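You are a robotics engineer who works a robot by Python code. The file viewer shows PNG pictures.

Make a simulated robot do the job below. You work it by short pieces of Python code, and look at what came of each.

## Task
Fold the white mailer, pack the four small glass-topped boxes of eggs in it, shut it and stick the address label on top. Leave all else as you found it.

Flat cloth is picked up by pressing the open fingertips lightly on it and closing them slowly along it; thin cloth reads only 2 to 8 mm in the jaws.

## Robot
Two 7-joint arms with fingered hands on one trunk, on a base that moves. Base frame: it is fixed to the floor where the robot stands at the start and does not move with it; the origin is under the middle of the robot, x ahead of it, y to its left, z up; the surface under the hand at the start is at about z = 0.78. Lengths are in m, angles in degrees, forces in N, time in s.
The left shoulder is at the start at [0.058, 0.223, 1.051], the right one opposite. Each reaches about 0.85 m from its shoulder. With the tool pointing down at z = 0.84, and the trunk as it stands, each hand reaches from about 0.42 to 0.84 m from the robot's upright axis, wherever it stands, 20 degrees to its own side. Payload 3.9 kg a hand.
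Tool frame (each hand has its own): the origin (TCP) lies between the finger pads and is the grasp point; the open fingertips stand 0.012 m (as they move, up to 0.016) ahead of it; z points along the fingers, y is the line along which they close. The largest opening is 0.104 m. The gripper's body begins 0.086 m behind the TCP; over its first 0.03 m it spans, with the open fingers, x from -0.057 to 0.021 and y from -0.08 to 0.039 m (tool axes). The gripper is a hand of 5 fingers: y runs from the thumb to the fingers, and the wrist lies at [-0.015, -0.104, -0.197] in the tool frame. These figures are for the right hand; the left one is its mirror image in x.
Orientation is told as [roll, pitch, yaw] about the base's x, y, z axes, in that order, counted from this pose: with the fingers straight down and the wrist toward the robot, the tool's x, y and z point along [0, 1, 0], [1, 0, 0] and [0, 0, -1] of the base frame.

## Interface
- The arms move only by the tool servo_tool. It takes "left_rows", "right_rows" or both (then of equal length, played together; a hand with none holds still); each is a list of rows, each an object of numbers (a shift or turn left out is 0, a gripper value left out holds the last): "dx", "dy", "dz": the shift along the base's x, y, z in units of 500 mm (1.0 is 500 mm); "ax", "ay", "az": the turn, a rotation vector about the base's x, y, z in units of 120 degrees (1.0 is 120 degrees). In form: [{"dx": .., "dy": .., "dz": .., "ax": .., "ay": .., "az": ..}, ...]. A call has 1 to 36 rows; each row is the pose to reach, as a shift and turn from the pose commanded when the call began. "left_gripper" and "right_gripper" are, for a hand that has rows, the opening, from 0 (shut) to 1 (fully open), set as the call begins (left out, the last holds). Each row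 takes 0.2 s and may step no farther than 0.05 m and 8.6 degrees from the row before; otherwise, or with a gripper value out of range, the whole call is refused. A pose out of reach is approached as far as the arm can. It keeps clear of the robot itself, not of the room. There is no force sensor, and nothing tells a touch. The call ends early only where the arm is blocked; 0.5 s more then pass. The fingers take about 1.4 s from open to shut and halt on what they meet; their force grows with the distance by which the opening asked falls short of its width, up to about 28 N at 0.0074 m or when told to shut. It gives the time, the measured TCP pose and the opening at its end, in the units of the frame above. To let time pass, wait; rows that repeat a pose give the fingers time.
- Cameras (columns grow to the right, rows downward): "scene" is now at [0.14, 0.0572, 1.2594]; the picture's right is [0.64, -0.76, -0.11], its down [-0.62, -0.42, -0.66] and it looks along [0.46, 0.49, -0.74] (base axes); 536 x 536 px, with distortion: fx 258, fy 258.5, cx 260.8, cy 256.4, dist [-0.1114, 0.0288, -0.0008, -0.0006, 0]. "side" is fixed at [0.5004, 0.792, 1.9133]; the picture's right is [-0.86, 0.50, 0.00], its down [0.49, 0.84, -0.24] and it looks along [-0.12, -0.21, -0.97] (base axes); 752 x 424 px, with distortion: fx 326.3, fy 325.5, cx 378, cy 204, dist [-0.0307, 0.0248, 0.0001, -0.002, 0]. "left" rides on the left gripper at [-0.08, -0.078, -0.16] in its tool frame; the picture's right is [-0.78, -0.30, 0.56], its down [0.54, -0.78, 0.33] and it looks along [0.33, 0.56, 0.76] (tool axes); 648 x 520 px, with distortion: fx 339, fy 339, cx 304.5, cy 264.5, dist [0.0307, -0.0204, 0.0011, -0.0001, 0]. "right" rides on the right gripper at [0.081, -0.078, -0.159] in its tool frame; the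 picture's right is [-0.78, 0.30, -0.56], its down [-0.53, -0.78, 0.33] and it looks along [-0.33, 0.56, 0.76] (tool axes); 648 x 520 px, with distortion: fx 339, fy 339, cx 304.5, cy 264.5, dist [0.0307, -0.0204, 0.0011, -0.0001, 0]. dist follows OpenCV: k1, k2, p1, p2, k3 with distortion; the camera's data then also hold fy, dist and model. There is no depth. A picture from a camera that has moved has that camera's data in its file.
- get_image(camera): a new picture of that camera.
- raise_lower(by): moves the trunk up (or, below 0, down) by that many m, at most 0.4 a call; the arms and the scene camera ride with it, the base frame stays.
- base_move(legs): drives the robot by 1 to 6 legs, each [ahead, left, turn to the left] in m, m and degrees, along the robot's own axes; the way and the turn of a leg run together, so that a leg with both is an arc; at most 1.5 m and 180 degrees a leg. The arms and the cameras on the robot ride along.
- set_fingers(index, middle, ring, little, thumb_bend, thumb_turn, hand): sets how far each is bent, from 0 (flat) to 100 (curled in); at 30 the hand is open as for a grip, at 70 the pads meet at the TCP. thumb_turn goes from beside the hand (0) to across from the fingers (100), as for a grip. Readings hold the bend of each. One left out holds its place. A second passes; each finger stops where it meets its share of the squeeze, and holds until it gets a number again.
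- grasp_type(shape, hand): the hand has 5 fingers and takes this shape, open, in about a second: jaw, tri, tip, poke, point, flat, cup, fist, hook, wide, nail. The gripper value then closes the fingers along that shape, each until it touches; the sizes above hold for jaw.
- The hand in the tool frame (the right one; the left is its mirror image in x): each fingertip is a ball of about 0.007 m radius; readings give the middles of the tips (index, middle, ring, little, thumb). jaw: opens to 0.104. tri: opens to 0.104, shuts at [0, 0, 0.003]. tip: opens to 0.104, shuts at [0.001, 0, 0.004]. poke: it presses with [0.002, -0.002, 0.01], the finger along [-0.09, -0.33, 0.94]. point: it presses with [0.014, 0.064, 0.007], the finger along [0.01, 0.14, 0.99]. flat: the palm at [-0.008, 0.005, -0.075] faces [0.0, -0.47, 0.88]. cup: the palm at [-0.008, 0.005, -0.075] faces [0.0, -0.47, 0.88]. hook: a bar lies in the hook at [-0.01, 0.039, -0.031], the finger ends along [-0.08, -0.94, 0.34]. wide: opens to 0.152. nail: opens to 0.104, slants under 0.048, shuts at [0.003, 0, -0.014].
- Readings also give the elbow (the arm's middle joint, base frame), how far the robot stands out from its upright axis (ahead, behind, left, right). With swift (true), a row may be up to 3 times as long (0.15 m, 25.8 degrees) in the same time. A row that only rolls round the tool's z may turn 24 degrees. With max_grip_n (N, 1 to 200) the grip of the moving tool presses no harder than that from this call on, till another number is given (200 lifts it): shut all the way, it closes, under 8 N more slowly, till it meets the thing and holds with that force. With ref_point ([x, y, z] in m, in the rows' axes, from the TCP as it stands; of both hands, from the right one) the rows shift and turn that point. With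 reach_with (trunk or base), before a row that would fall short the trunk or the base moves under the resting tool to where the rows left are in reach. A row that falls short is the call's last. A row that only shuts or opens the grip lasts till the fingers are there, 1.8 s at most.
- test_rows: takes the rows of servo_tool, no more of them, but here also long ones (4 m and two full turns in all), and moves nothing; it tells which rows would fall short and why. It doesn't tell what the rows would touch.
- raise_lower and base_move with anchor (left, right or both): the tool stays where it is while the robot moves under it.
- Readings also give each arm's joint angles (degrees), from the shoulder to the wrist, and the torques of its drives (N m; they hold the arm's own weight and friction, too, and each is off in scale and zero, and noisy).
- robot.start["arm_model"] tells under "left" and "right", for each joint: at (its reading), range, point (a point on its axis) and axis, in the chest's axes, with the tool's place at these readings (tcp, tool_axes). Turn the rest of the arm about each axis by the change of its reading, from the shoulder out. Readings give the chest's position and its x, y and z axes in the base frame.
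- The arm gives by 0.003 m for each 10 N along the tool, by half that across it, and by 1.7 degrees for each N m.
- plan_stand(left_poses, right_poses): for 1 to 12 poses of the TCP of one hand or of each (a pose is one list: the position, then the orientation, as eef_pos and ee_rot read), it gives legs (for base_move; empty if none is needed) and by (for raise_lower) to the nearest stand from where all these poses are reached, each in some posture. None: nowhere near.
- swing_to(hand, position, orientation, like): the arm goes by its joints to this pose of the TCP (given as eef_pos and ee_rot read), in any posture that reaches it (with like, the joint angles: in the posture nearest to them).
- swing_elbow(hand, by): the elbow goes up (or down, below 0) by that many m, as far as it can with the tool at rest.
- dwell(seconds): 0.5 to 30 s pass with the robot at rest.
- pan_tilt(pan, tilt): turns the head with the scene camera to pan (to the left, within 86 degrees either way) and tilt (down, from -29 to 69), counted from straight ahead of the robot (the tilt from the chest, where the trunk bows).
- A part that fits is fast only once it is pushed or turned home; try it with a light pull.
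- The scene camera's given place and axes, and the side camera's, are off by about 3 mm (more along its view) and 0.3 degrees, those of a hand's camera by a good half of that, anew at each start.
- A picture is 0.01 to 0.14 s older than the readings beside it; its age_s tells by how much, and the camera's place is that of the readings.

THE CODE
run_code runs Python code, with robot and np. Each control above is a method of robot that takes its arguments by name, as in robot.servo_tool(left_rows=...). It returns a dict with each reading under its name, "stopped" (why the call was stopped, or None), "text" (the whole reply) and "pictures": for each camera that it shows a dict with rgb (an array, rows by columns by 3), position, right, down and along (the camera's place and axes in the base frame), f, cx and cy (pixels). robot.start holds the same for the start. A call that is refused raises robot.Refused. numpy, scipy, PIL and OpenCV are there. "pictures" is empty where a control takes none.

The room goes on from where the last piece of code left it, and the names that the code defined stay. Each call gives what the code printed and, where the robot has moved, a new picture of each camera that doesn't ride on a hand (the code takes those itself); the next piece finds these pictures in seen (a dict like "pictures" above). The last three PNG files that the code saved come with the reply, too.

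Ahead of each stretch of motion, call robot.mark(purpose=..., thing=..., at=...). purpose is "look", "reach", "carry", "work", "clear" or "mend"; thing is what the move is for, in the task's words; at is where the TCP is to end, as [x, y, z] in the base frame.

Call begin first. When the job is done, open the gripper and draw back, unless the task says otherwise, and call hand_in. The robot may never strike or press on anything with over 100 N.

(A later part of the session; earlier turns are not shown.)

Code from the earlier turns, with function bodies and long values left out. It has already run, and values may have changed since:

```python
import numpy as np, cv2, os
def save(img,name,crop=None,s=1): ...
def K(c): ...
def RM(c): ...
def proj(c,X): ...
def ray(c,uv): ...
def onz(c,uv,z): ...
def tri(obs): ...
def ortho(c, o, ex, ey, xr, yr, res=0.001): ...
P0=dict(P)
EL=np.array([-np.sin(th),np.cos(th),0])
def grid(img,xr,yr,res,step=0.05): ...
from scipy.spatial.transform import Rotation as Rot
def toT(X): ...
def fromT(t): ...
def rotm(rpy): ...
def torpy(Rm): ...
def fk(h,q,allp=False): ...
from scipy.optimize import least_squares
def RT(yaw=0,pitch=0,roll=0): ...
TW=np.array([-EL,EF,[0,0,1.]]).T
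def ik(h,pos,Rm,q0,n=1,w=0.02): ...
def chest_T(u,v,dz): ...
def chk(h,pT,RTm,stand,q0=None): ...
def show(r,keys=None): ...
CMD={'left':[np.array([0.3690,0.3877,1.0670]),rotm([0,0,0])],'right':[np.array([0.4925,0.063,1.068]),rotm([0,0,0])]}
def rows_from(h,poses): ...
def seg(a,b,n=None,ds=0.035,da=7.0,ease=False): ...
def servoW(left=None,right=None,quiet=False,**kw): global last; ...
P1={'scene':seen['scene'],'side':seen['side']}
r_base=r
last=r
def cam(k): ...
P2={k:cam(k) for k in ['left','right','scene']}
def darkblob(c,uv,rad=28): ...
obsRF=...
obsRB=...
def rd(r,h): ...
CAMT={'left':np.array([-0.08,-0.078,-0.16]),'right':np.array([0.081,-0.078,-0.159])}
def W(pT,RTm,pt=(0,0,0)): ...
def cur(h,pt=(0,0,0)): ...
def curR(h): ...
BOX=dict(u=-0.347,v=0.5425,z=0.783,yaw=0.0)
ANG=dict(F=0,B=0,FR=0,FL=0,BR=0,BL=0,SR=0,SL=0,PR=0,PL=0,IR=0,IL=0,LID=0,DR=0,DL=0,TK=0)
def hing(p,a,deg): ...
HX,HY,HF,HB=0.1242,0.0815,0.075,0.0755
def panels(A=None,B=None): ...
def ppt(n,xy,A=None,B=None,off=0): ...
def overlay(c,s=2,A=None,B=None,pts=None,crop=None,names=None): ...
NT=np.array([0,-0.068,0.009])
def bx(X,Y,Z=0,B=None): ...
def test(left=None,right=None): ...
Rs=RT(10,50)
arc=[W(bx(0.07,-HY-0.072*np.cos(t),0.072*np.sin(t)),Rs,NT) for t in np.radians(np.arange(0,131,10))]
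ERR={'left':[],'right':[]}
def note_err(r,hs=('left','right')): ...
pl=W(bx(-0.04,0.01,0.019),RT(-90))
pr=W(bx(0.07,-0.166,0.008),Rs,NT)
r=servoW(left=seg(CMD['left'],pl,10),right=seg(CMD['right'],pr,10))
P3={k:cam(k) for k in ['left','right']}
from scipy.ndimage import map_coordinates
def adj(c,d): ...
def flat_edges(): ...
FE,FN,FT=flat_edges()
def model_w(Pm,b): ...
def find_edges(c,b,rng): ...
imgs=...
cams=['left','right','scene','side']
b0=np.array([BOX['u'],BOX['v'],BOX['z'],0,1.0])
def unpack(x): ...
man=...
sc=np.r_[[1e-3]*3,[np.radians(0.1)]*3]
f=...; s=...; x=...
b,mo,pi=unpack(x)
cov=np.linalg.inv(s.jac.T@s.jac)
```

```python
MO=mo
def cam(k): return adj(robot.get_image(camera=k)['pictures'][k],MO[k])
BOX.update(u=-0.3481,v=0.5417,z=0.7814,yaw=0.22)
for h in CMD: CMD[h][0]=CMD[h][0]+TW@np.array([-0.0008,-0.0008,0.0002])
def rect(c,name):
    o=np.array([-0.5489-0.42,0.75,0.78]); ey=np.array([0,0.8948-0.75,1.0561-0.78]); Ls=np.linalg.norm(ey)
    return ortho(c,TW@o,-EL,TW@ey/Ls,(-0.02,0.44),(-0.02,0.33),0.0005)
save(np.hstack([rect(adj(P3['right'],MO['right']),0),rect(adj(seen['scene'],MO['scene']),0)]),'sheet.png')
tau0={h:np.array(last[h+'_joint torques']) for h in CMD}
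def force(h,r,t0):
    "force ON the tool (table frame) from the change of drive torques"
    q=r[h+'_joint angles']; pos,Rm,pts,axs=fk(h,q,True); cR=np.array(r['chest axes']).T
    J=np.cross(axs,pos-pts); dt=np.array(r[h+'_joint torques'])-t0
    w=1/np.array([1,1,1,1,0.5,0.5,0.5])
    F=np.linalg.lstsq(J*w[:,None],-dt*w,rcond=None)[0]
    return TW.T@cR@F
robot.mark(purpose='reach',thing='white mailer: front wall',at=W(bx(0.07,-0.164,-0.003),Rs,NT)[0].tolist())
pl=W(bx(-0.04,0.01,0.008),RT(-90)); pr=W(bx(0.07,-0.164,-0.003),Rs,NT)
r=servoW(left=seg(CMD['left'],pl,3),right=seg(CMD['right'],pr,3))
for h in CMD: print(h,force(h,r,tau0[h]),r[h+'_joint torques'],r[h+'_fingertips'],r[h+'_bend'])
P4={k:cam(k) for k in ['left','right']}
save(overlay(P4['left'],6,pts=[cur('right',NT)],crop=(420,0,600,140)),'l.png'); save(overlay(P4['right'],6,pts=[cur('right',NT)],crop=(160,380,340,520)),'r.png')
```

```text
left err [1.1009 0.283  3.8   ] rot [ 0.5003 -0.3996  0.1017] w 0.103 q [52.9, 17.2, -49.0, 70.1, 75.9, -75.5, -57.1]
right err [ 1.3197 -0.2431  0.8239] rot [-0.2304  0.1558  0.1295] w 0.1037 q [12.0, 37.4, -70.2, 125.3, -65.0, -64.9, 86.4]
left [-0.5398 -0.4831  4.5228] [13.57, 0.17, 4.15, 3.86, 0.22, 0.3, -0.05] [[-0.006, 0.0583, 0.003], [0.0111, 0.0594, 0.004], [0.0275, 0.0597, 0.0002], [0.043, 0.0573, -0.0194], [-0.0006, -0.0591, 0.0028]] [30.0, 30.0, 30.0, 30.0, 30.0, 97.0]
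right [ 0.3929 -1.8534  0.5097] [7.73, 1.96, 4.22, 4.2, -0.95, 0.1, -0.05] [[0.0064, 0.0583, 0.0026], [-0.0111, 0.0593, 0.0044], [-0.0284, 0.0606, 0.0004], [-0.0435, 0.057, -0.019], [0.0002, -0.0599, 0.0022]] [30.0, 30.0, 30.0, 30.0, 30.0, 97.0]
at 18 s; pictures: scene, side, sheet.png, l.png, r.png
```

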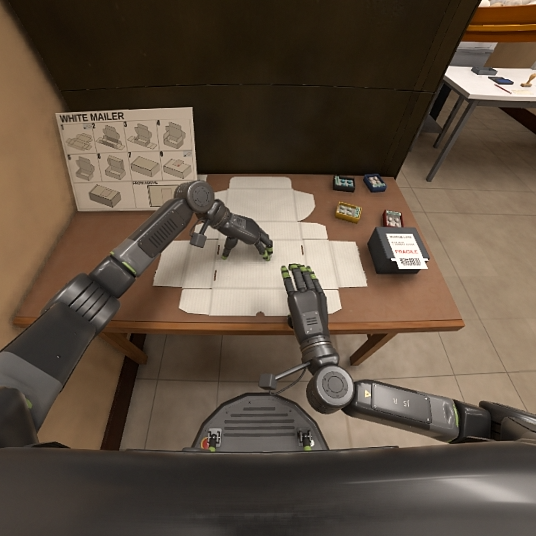

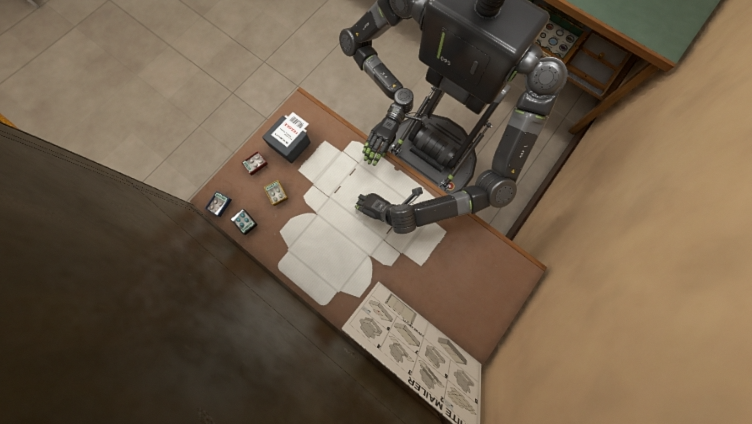

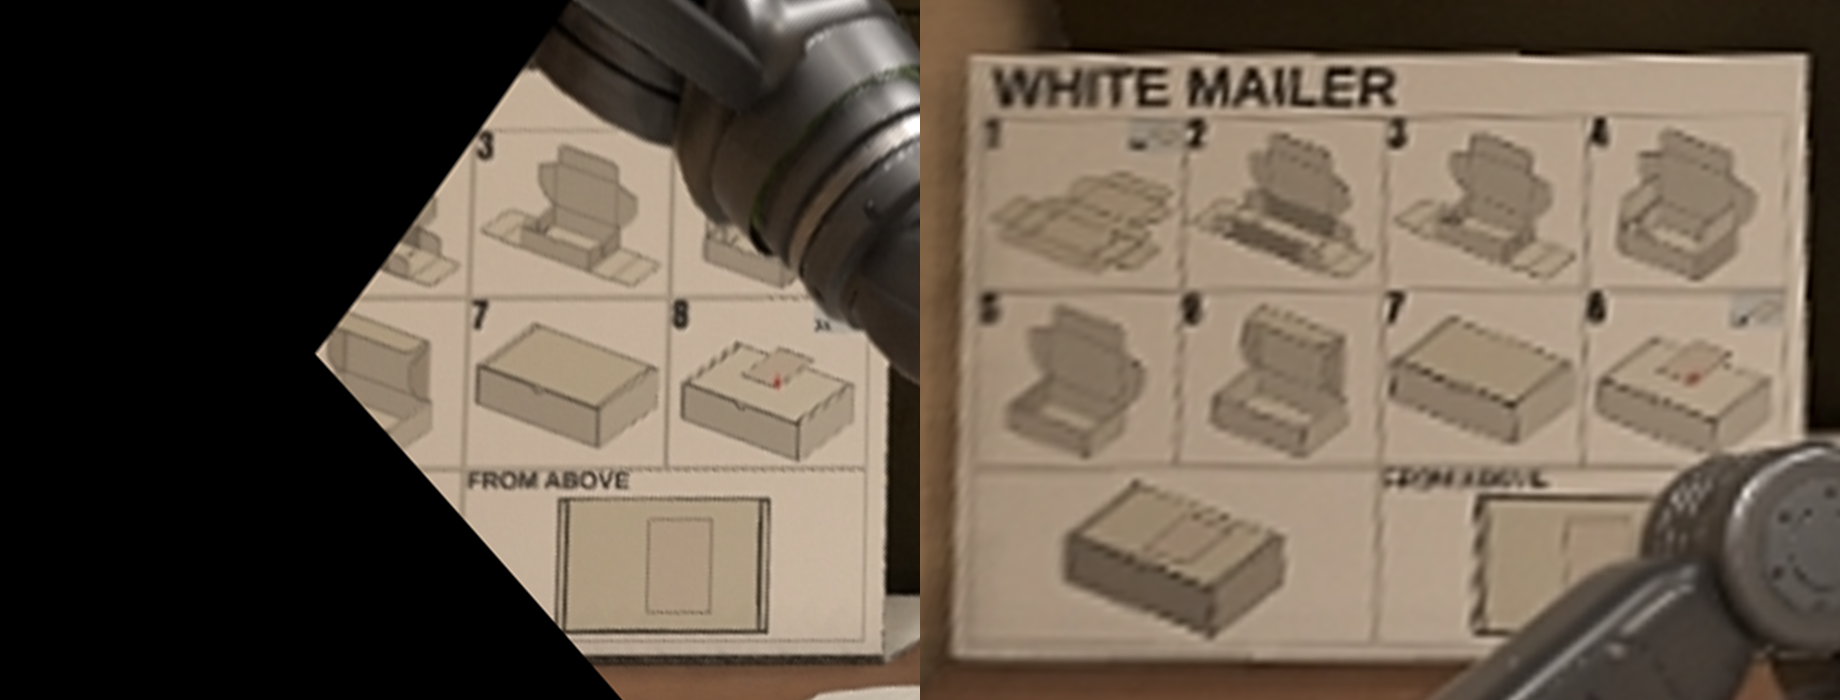

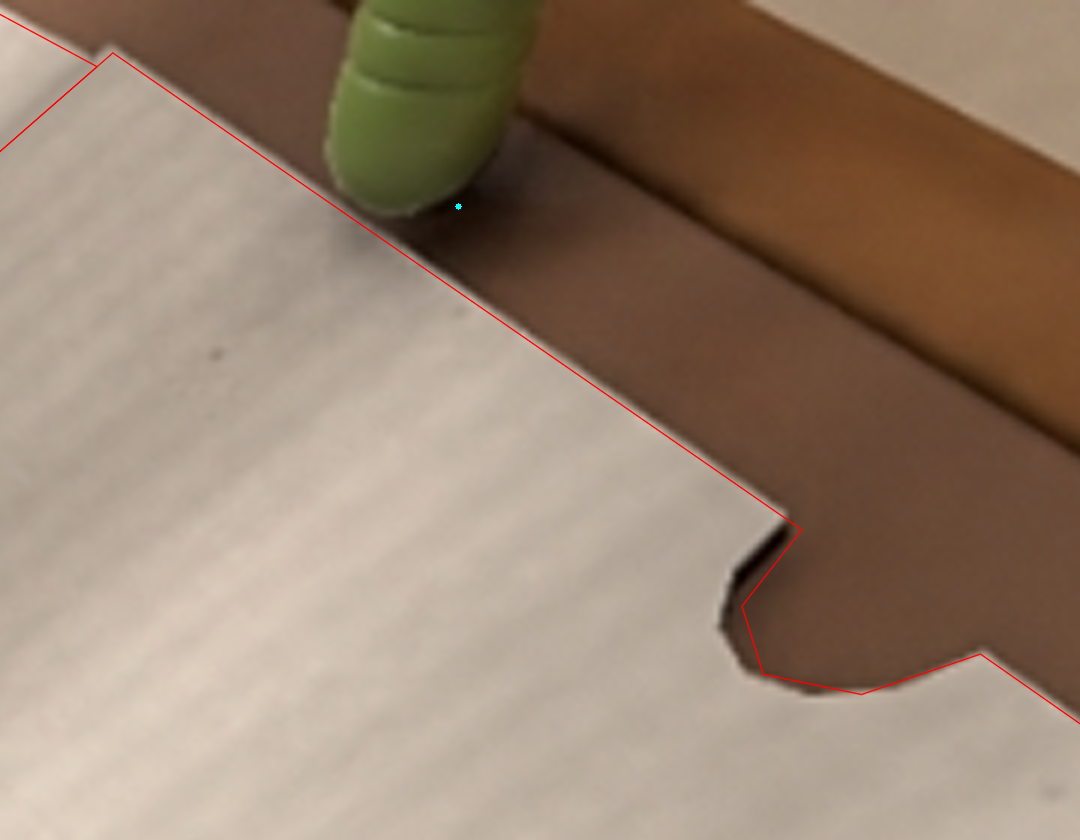

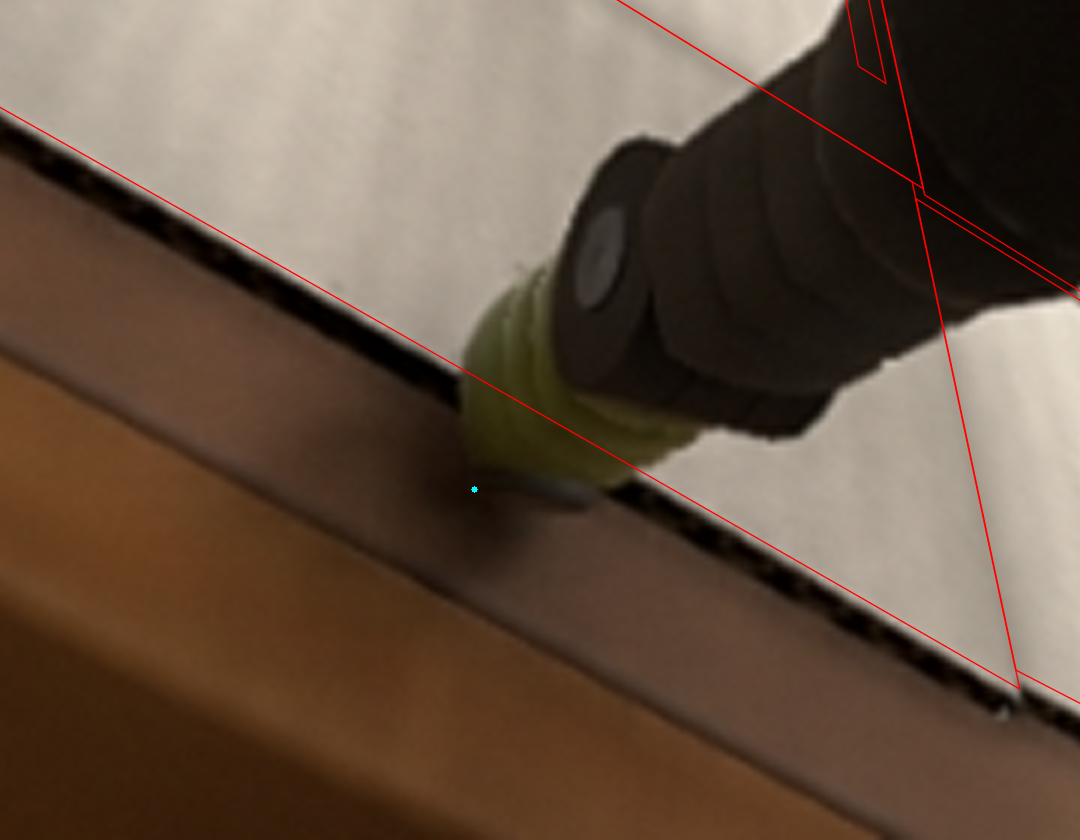

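```python
CAMR={'right':np.array([[-0.7757,0.2957,-0.5575],[-0.5345,-0.7773,0.3318],[-0.3352,0.5553,0.7611]]),'left':np.array([[-0.7757,-0.2957,0.5575],[0.5345,-0.7773,0.3318],[0.3352,0.5553,0.7611]])}
def bvec(): return np.array([BOX['u'],BOX['v'],BOX['z'],np.radians(BOX['yaw']),1.002])
def fitcam(c,keep=None):
    d=np.zeros(6); b=bvec()
    for rng in [5,3,2]:
        idx,q,n=find_edges(adj(c,d*sc),b,rng)
        if keep is not None:
            m=keep(FE[idx]); idx,q,n=idx[m],q[m],n[m]
        def f(d):
            e=((proj(adj(c,d*sc),model_w(FE[idx],b))-q)*n).sum(1)
            return np.r_[np.sign(e)*np.sqrt(2*(np.sqrt(1+(e/0.5)**2)-1))*0.6,d/np.array([3,3,3,2,2,2])]
        d=least_squares(f,d).x
    return adj(c,d*sc),d,len(idx)
def tool_from_cam(h,c):
    U,_,Vt=np.linalg.svd(CAMR[h]); Rm=RM(c).T@(U@Vt); return c['position']-Rm@CAMT[h],Rm
def inbox(pw): return Rot.from_euler('z',-BOX['yaw'],degrees=True).apply(TW.T@pw-np.array([BOX['u'],BOX['v'],BOX['z']]))
for nm,c in [('P3',adj(P3['right'],MO['right'])),('P4',P4['right'])]:
    c2,d,n=fitcam(c); p,Rm=tool_from_cam('right',c2); print(nm,d,n,'nail',inbox(p+Rm@NT)*1000)
for nm,c in [('P3',adj(P3['left'],MO['left'])),('P4',P4['left'])]:
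    c2,d,n=fitcam(c); p,Rm=tool_from_cam('left',c2); print(nm,d,n,'tcp',inbox(p)*1000)
cl=fitcam(P4['left'])[0]; cr=fitcam(P4['right'])[0]
X,e=tri([(cl,(420+398/6,145/6)),(cr,(160+545/6,380+395/6))]); print('ball',inbox(X)*1000,e)
# tool-frame picture of the thumb with the nominal ball and nail
ct=dict(P0['right']); ct['position']=CAMT['right']; ct['right'],ct['down'],ct['along']=CAMR['right']
s=12; im=cv2.resize((255*(P0['right']['rgb'][410:480,225:305]/255.)**0.6).astype(np.uint8),None,fx=s,fy=s,interpolation=cv2.INTER_CUBIC)
cen=np.array([0,-0.06,0.002]); v=cen-ct['position']; v/=np.linalg.norm(v); e1=np.cross(v,[0,1,0]);e1/=np.linalg.norm(e1);e2=np.cross(v,e1)
for t in np.linspace(0,6.28,40):
    q=(proj(ct,cen+0.007*(np.cos(t)*e1+np.sin(t)*e2))-[225,410]+0.5)*s; cv2.circle(im,tuple(q.astype(int).tolist()),2,(255,0,0),-1)
for xx in(-0.004,0.004):
    for zz in(0.002,0.009):
        q=(proj(ct,np.array([xx,-0.068,zz]))-[225,410]+0.5)*s; cv2.circle(im,tuple(q.astype(int).tolist()),3,(0,0,255) if zz>0.005 else (0,255,255),-1)
save(im,'thumb.png')
save(P4['right'],'lh.png',(60,120,300,330),5)
```

```text
P3 [ 0.4487 -0.2841 -0.1303 -0.0848 -0.2323 -0.001 ] 132 nail [  71.3415 -166.0003   11.59  ]
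P4 [ 0.5514 -1.2423 -0.9318 -0.6361 -1.357   0.1719] 132 nail [  71.8048 -163.6634   -0.4987]
P3 [ 0.0343 -0.2665 -0.9971  0.1286  0.2559 -0.0476] 92 tcp [-41.5976   9.8906  20.6421]
P4 [ 0.4043  1.2247 -0.5759 -0.1973  0.5158 -1.239 ] 88 tcp [-41.0374  10.1452  11.0511]
ball [  71.3476 -161.0275    4.9775] [array([0.3, 0.3]), array([ 0.5, -0.2])]
at 18 s; pictures: thumb.png, lh.png
```

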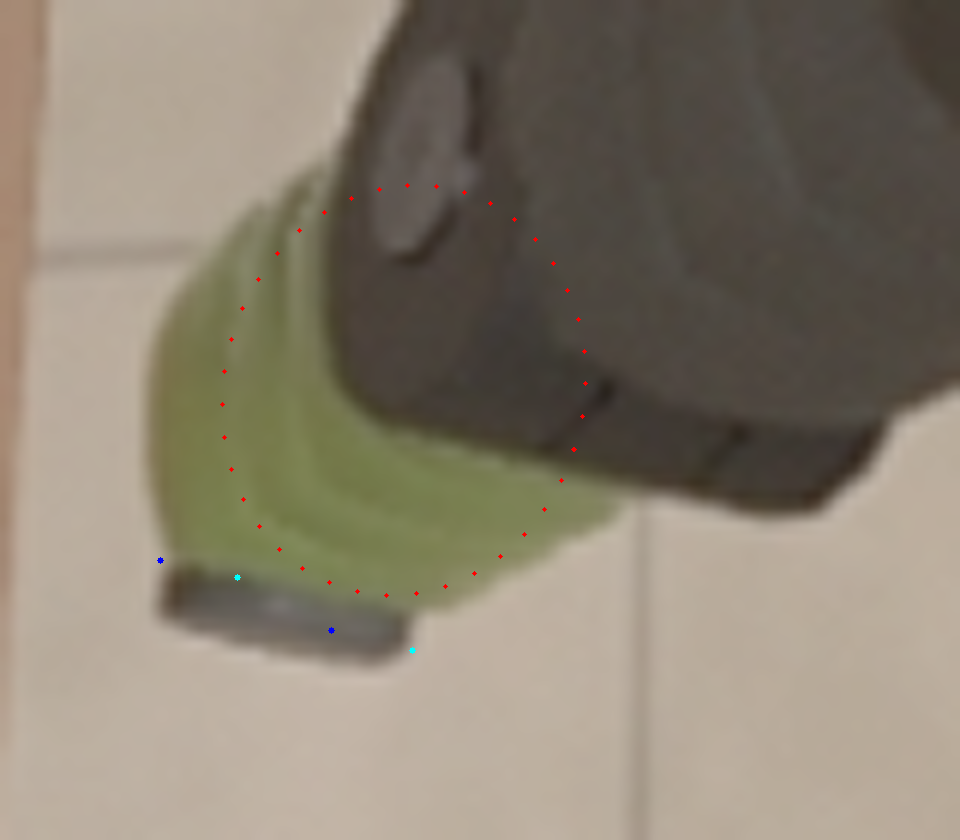

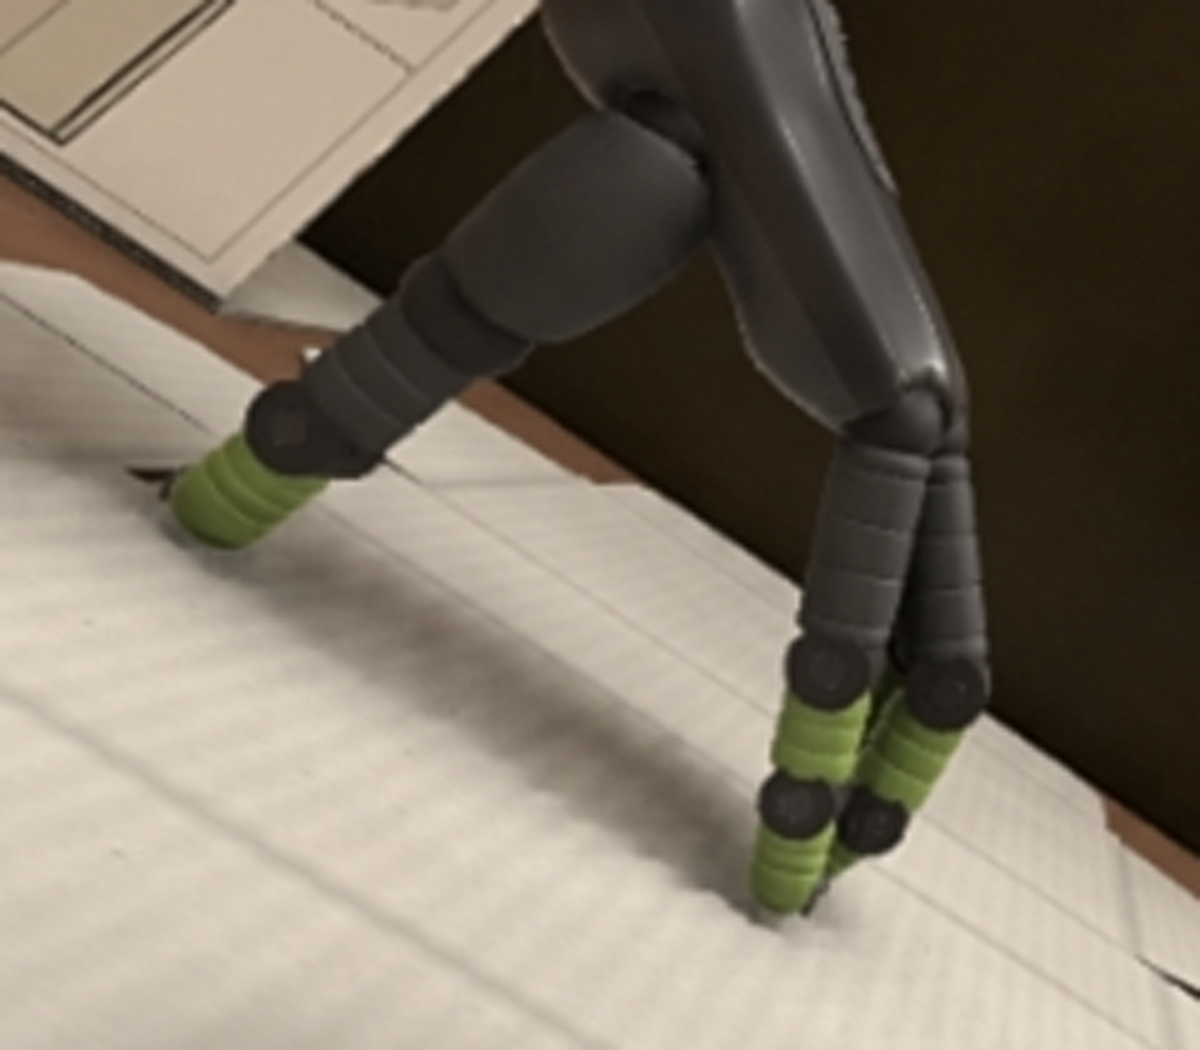

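```python
pL,RL=tool_from_cam('left',cl)
crs=dict(cr); acc=[cam('right')['rgb'].astype(float) for i in range(6)]; crs['rgb']=(255*(np.mean(acc,0)/255)**0.65).astype(np.uint8)
def sideview(c,p,Rm,x0,yr,zr,res):
    im=ortho(c,p+Rm@np.array([x0,0,0]),Rm[:,1],-Rm[:,2],yr,zr,res)
    for y in np.arange(np.ceil(yr[0]*100)/100,yr[1],0.01):
        for z in np.arange(np.ceil(zr[0]*100)/100,zr[1],0.01):
            cv2.circle(im,(int((y-yr[0])/res),int((zr[1]-z)/res)),2,(255,0,0),-1)
    return grid(im,yr,zr,res,0.02 if res>1.5e-4 else 0.01)
save(sideview(crs,pL,RL,0,(-0.17,0.09),(-0.02,0.25),0.00025),'a.png')
save(np.hstack([sideview(crs,pL,RL,0,(-0.09,-0.03),(-0.02,0.06),0.0001),sideview(crs,pL,RL,-0.006,(0.03,0.09),(-0.02,0.06),0.0001)]),'b.png')
print((cr['position']-pL)@RL)
```

```text
[-0.3203  0.057  -0.09  ]
at 18 s; pictures: a.png, b.png
```

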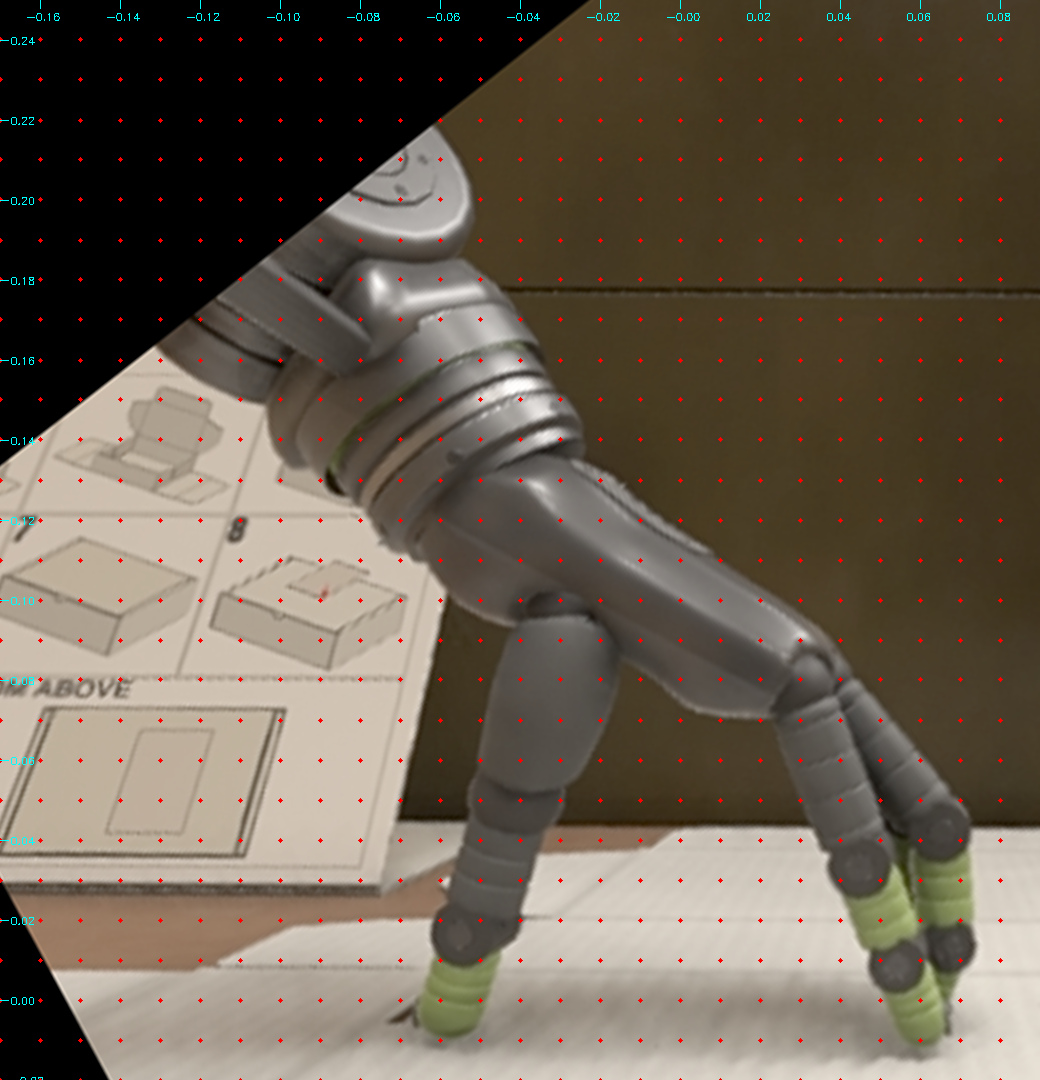

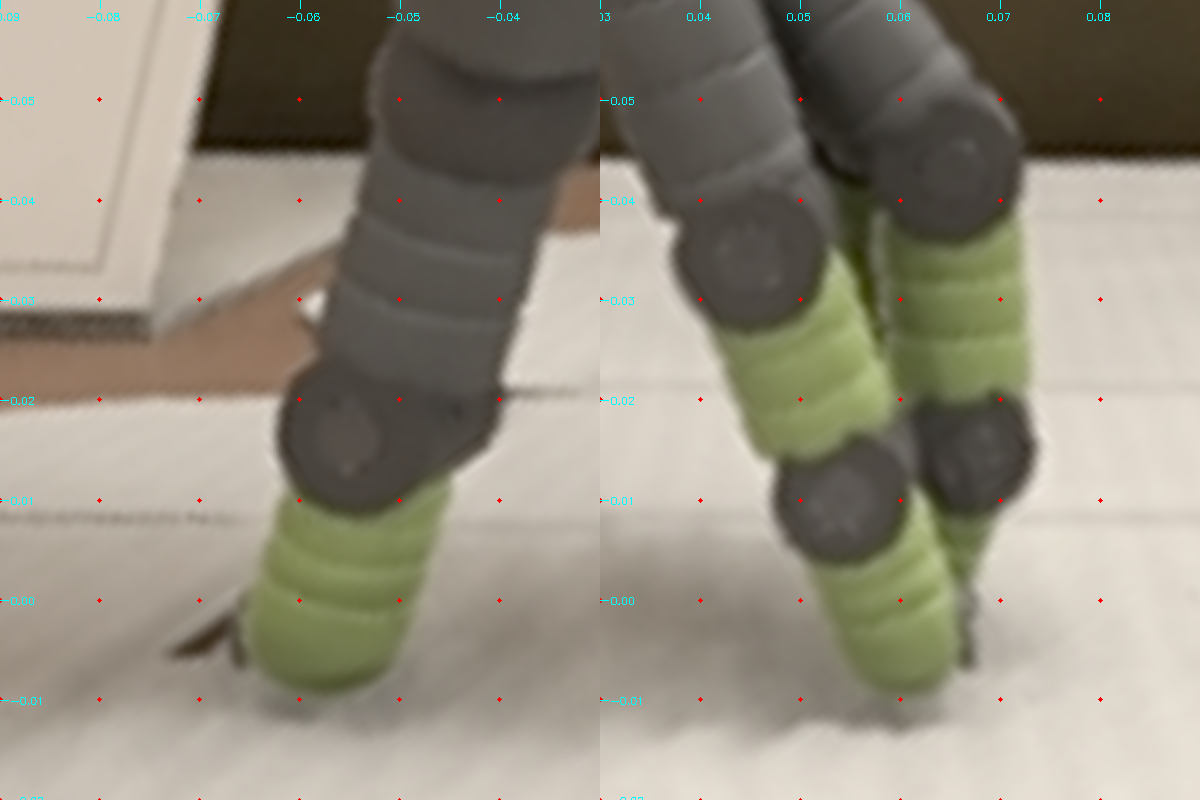

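```python
NT=np.array([0,-0.069,0.0062])
print(inbox(TW@cur('right',NT))*1000)
Rs=RT(10,68)
p0=inbox(TW@cur('right',NT))
path=[W(bx(*(p0+(np.array([0.07,-0.164,-0.003])-p0)*t)),RT(10,50+18*t),NT) for t in (1/3,2/3,1)]+[W(bx(0.07,-0.162,-0.0055),Rs,NT)]
test(right=path)
robot.mark(purpose='reach',thing='white mailer: front wall',at=path[-1][0].tolist())
r=servoW(right=path)
print(r['right_joint torques'],force('right',r,tau0['right']))
P5={k:cam(k) for k in ['left','right']}
c2,d,n=fitcam(P5['right']); p,Rm=tool_from_cam('right',c2); print(d,n,'nail',inbox(p+Rm@NT)*1000)
def gam(c,g=0.6):
    c=dict(c); c['rgb']=(255*(c['rgb']/255.)**g).astype(np.uint8); return c
save(gam(P5['left']),'l.png',(420,0,600,140),6); save(gam(P5['right']),'r.png',(160,380,340,520),6)
```

```text
[  70.4735 -166.7472   -1.9662]
every row is in reach
right fingertips at the last pose, as now bent (base frame): [[0.286, 0.426, 0.895], [0.296, 0.412, 0.896], [0.302, 0.396, 0.898], [0.294, 0.373, 0.903], [0.251, 0.397, 0.787]]
right err [ 0.223  -0.7977  2.3018] rot [ 0.42   -0.075   0.1286] w 0.1026 q [9.8, 36.8, -75.0, 114.7, -94.3, -69.4, 106.1]
[6.45, 2.77, 3.9, 4.05, -0.45, -0.07, -0.05] [-1.5977  0.2382  1.7788]
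[-0.9476  0.5308 -0.7103 -0.1913 -1.052   0.6355] 120 nail [  71.3579 -163.1859   -2.4415]
at 20 s; pictures: scene, side, l.png, r.png
```

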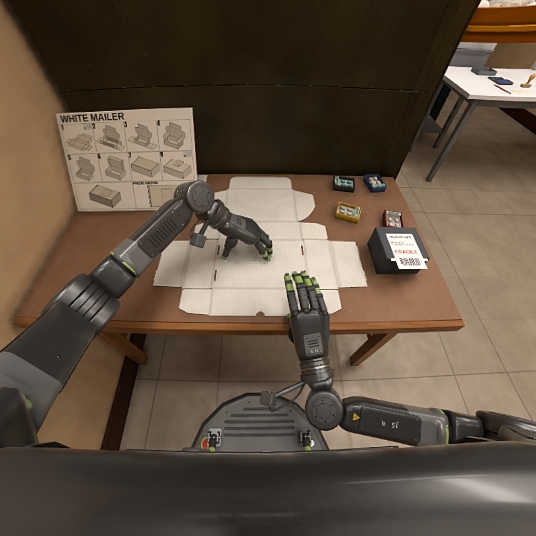

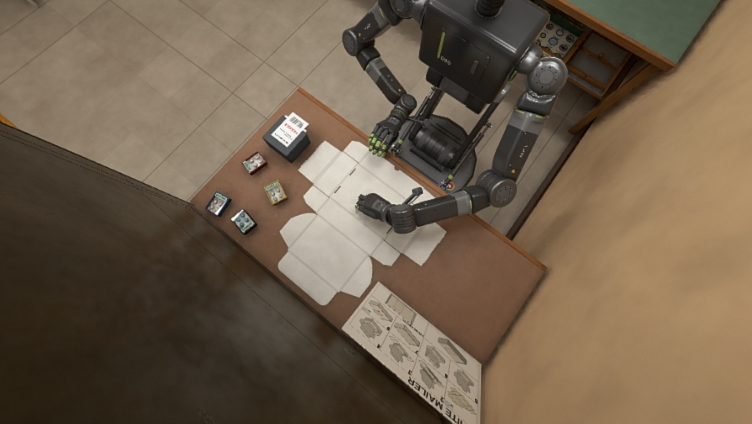

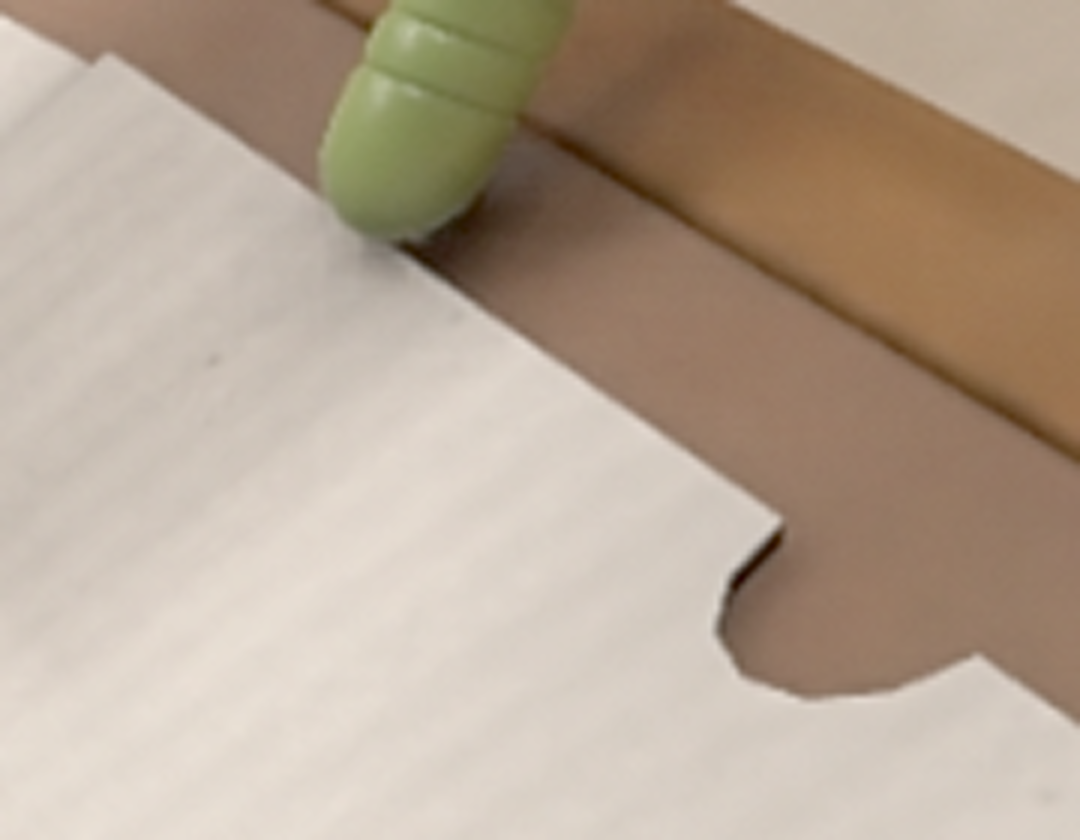

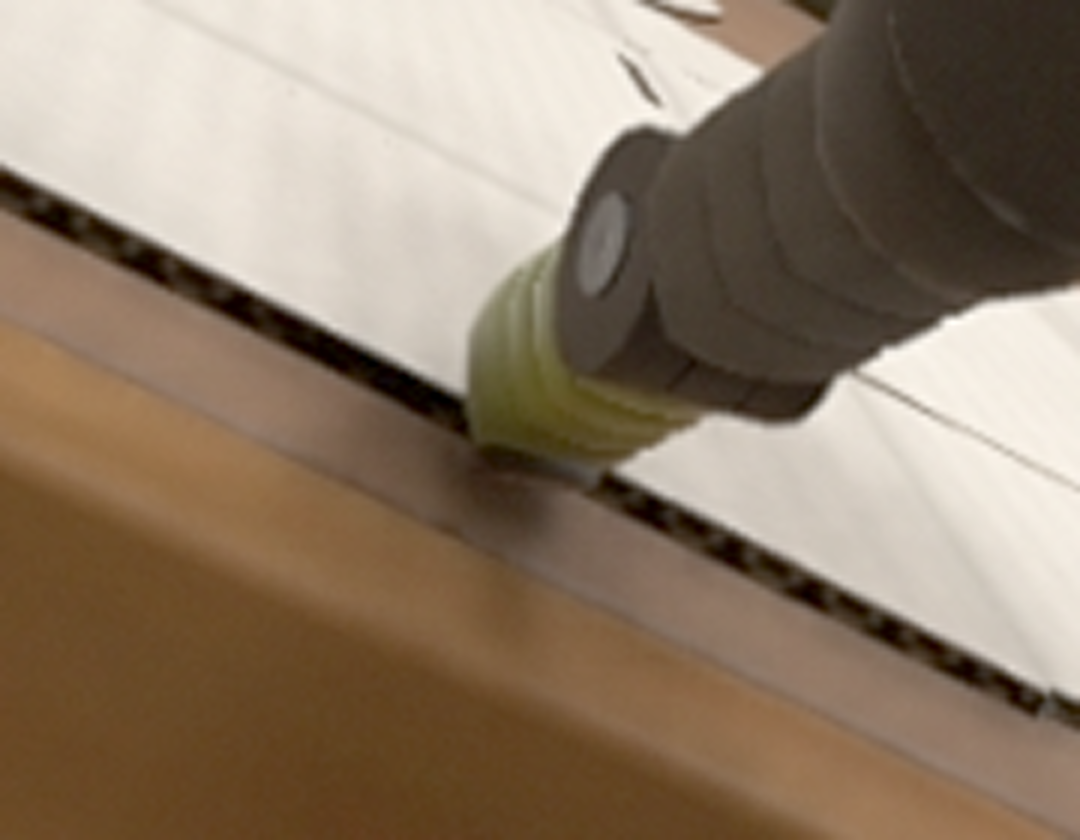

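```python
tau1=np.array(r['right_joint torques'])
path=[W(bx(0.07,y,-0.0055),Rs,NT) for y in (-0.159,-0.156,-0.1528)]
robot.mark(purpose='work',thing='white mailer: front wall',at=path[-1][0].tolist())
r=servoW(right=path)
print(r['right_joint torques'],force('right',r,tau1),r['right_bend'],r['right_fingertips'][4])
P6={k:cam(k) for k in ['left','right']}
c2,d,n=fitcam(P6['right'],lambda p:p[:,1]>-0.08); p,Rm=tool_from_cam('right',c2); print(d,n,'nail',inbox(p+Rm@NT)*1000)
save(gam(P6['left']),'l.png',(420,0,600,140),6); save(gam(P6['right']),'r.png',(160,380,340,520),6)
```

```text
right err [-0.361  -2.8691  4.5018] rot [-0.3807 -0.1442 -0.0852] w 0.0984 q [10.4, 36.7, -74.2, 114.8, -92.7, -68.4, 105.6]
[7.44, 2.74, 4.65, 2.83, -0.04, -0.06, -0.26] [ 0.8441 -4.9114  1.8681] [30.0, 30.0, 30.0, 30.0, 34.0, 98.0] [0.0, -0.0597, 0.001]
[ 0.716  -0.0536 -1.9018 -1.6188 -0.4857 -0.0097] 96 nail [  71.9095 -159.4881   -1.0351]
at 21 s; pictures: scene, side, l.png, r.png
```

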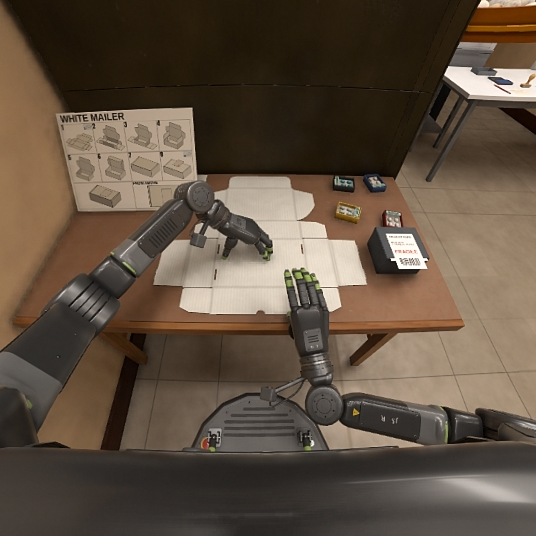

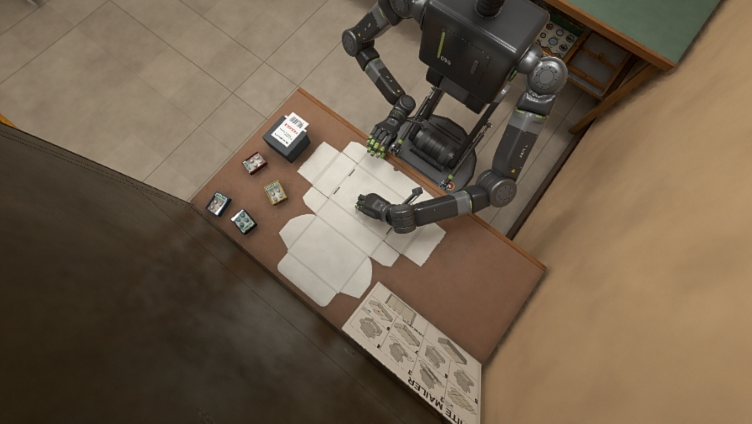

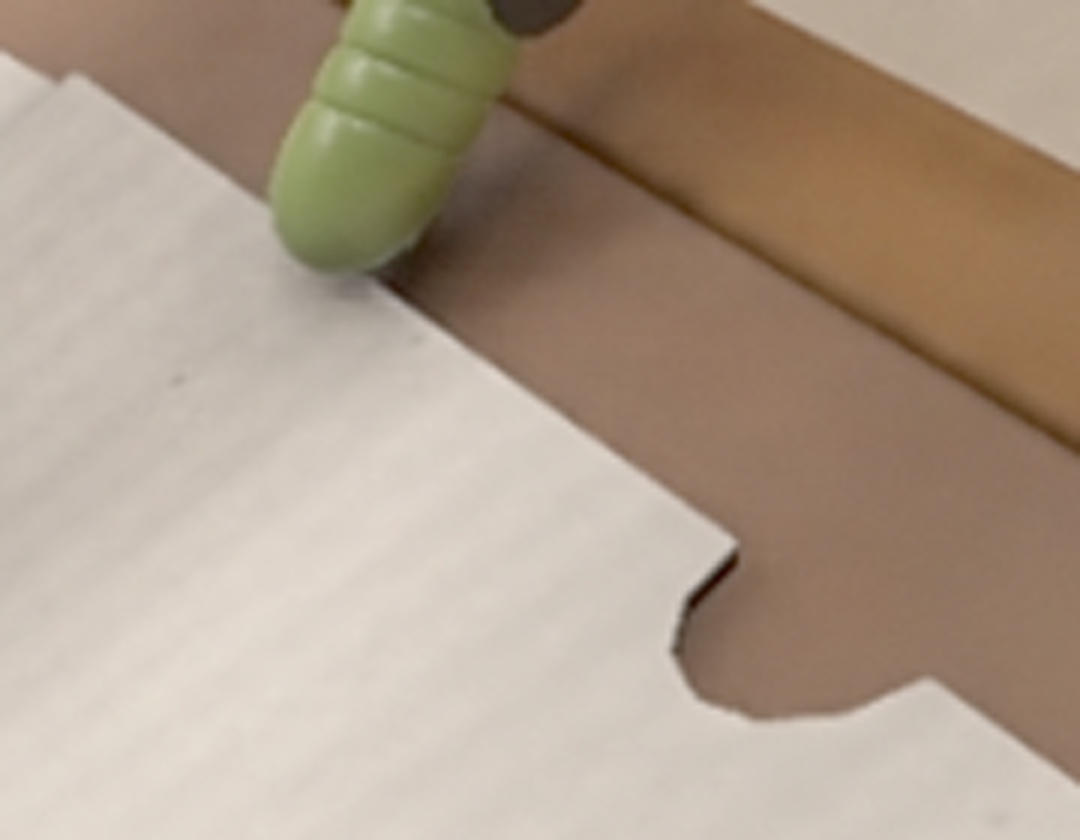

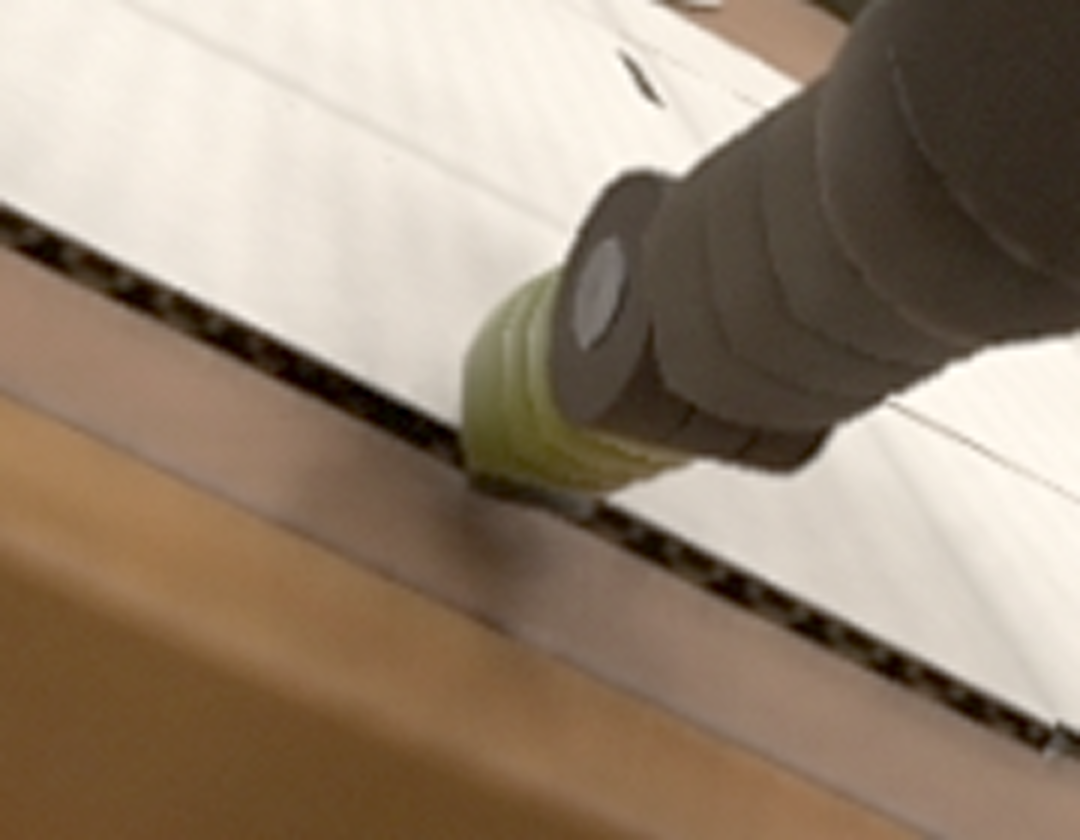

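```python
def arcF(t,rad,Rm=None): 
    t=np.radians(t); return W(bx(0.07,-0.079-rad*np.cos(t),-0.0035+rad*np.sin(t)),Rs if Rm is None else Rm,NT)
path=[arcF(2,0.0735),arcF(6,0.0732),arcF(12,0.073),arcF(20,0.0728)]
robot.mark(purpose='work',thing='white mailer: front wall',at=path[-1][0].tolist())
r=servoW(right=path)
print(r['right_joint torques'],force('right',r,tau1),r['right_bend'],r['right_fingertips'][4])
P7={k:cam(k) for k in ['left','right']}
save(P7['left'],'l.png',None,1.6); save(gam(P7['right']),'r.png',(160,380,340,520),6)
```

```text
right err [ 0.7084 -0.178  -1.1973] rot [ 0.2301 -0.1477  0.1361] w 0.1038 q [11.2, 37.2, -72.7, 118.6, -90.3, -67.0, 102.1]
[8.13, 1.9, 3.85, 4.36, -0.98, -0.14, 0.0] [ 1.4372 -1.6636 -2.0528] [30.0, 30.0, 30.0, 30.0, 30.0, 97.0] [0.0002, -0.06, 0.0017]
at 23 s; pictures: scene, side, l.png, r.png
```

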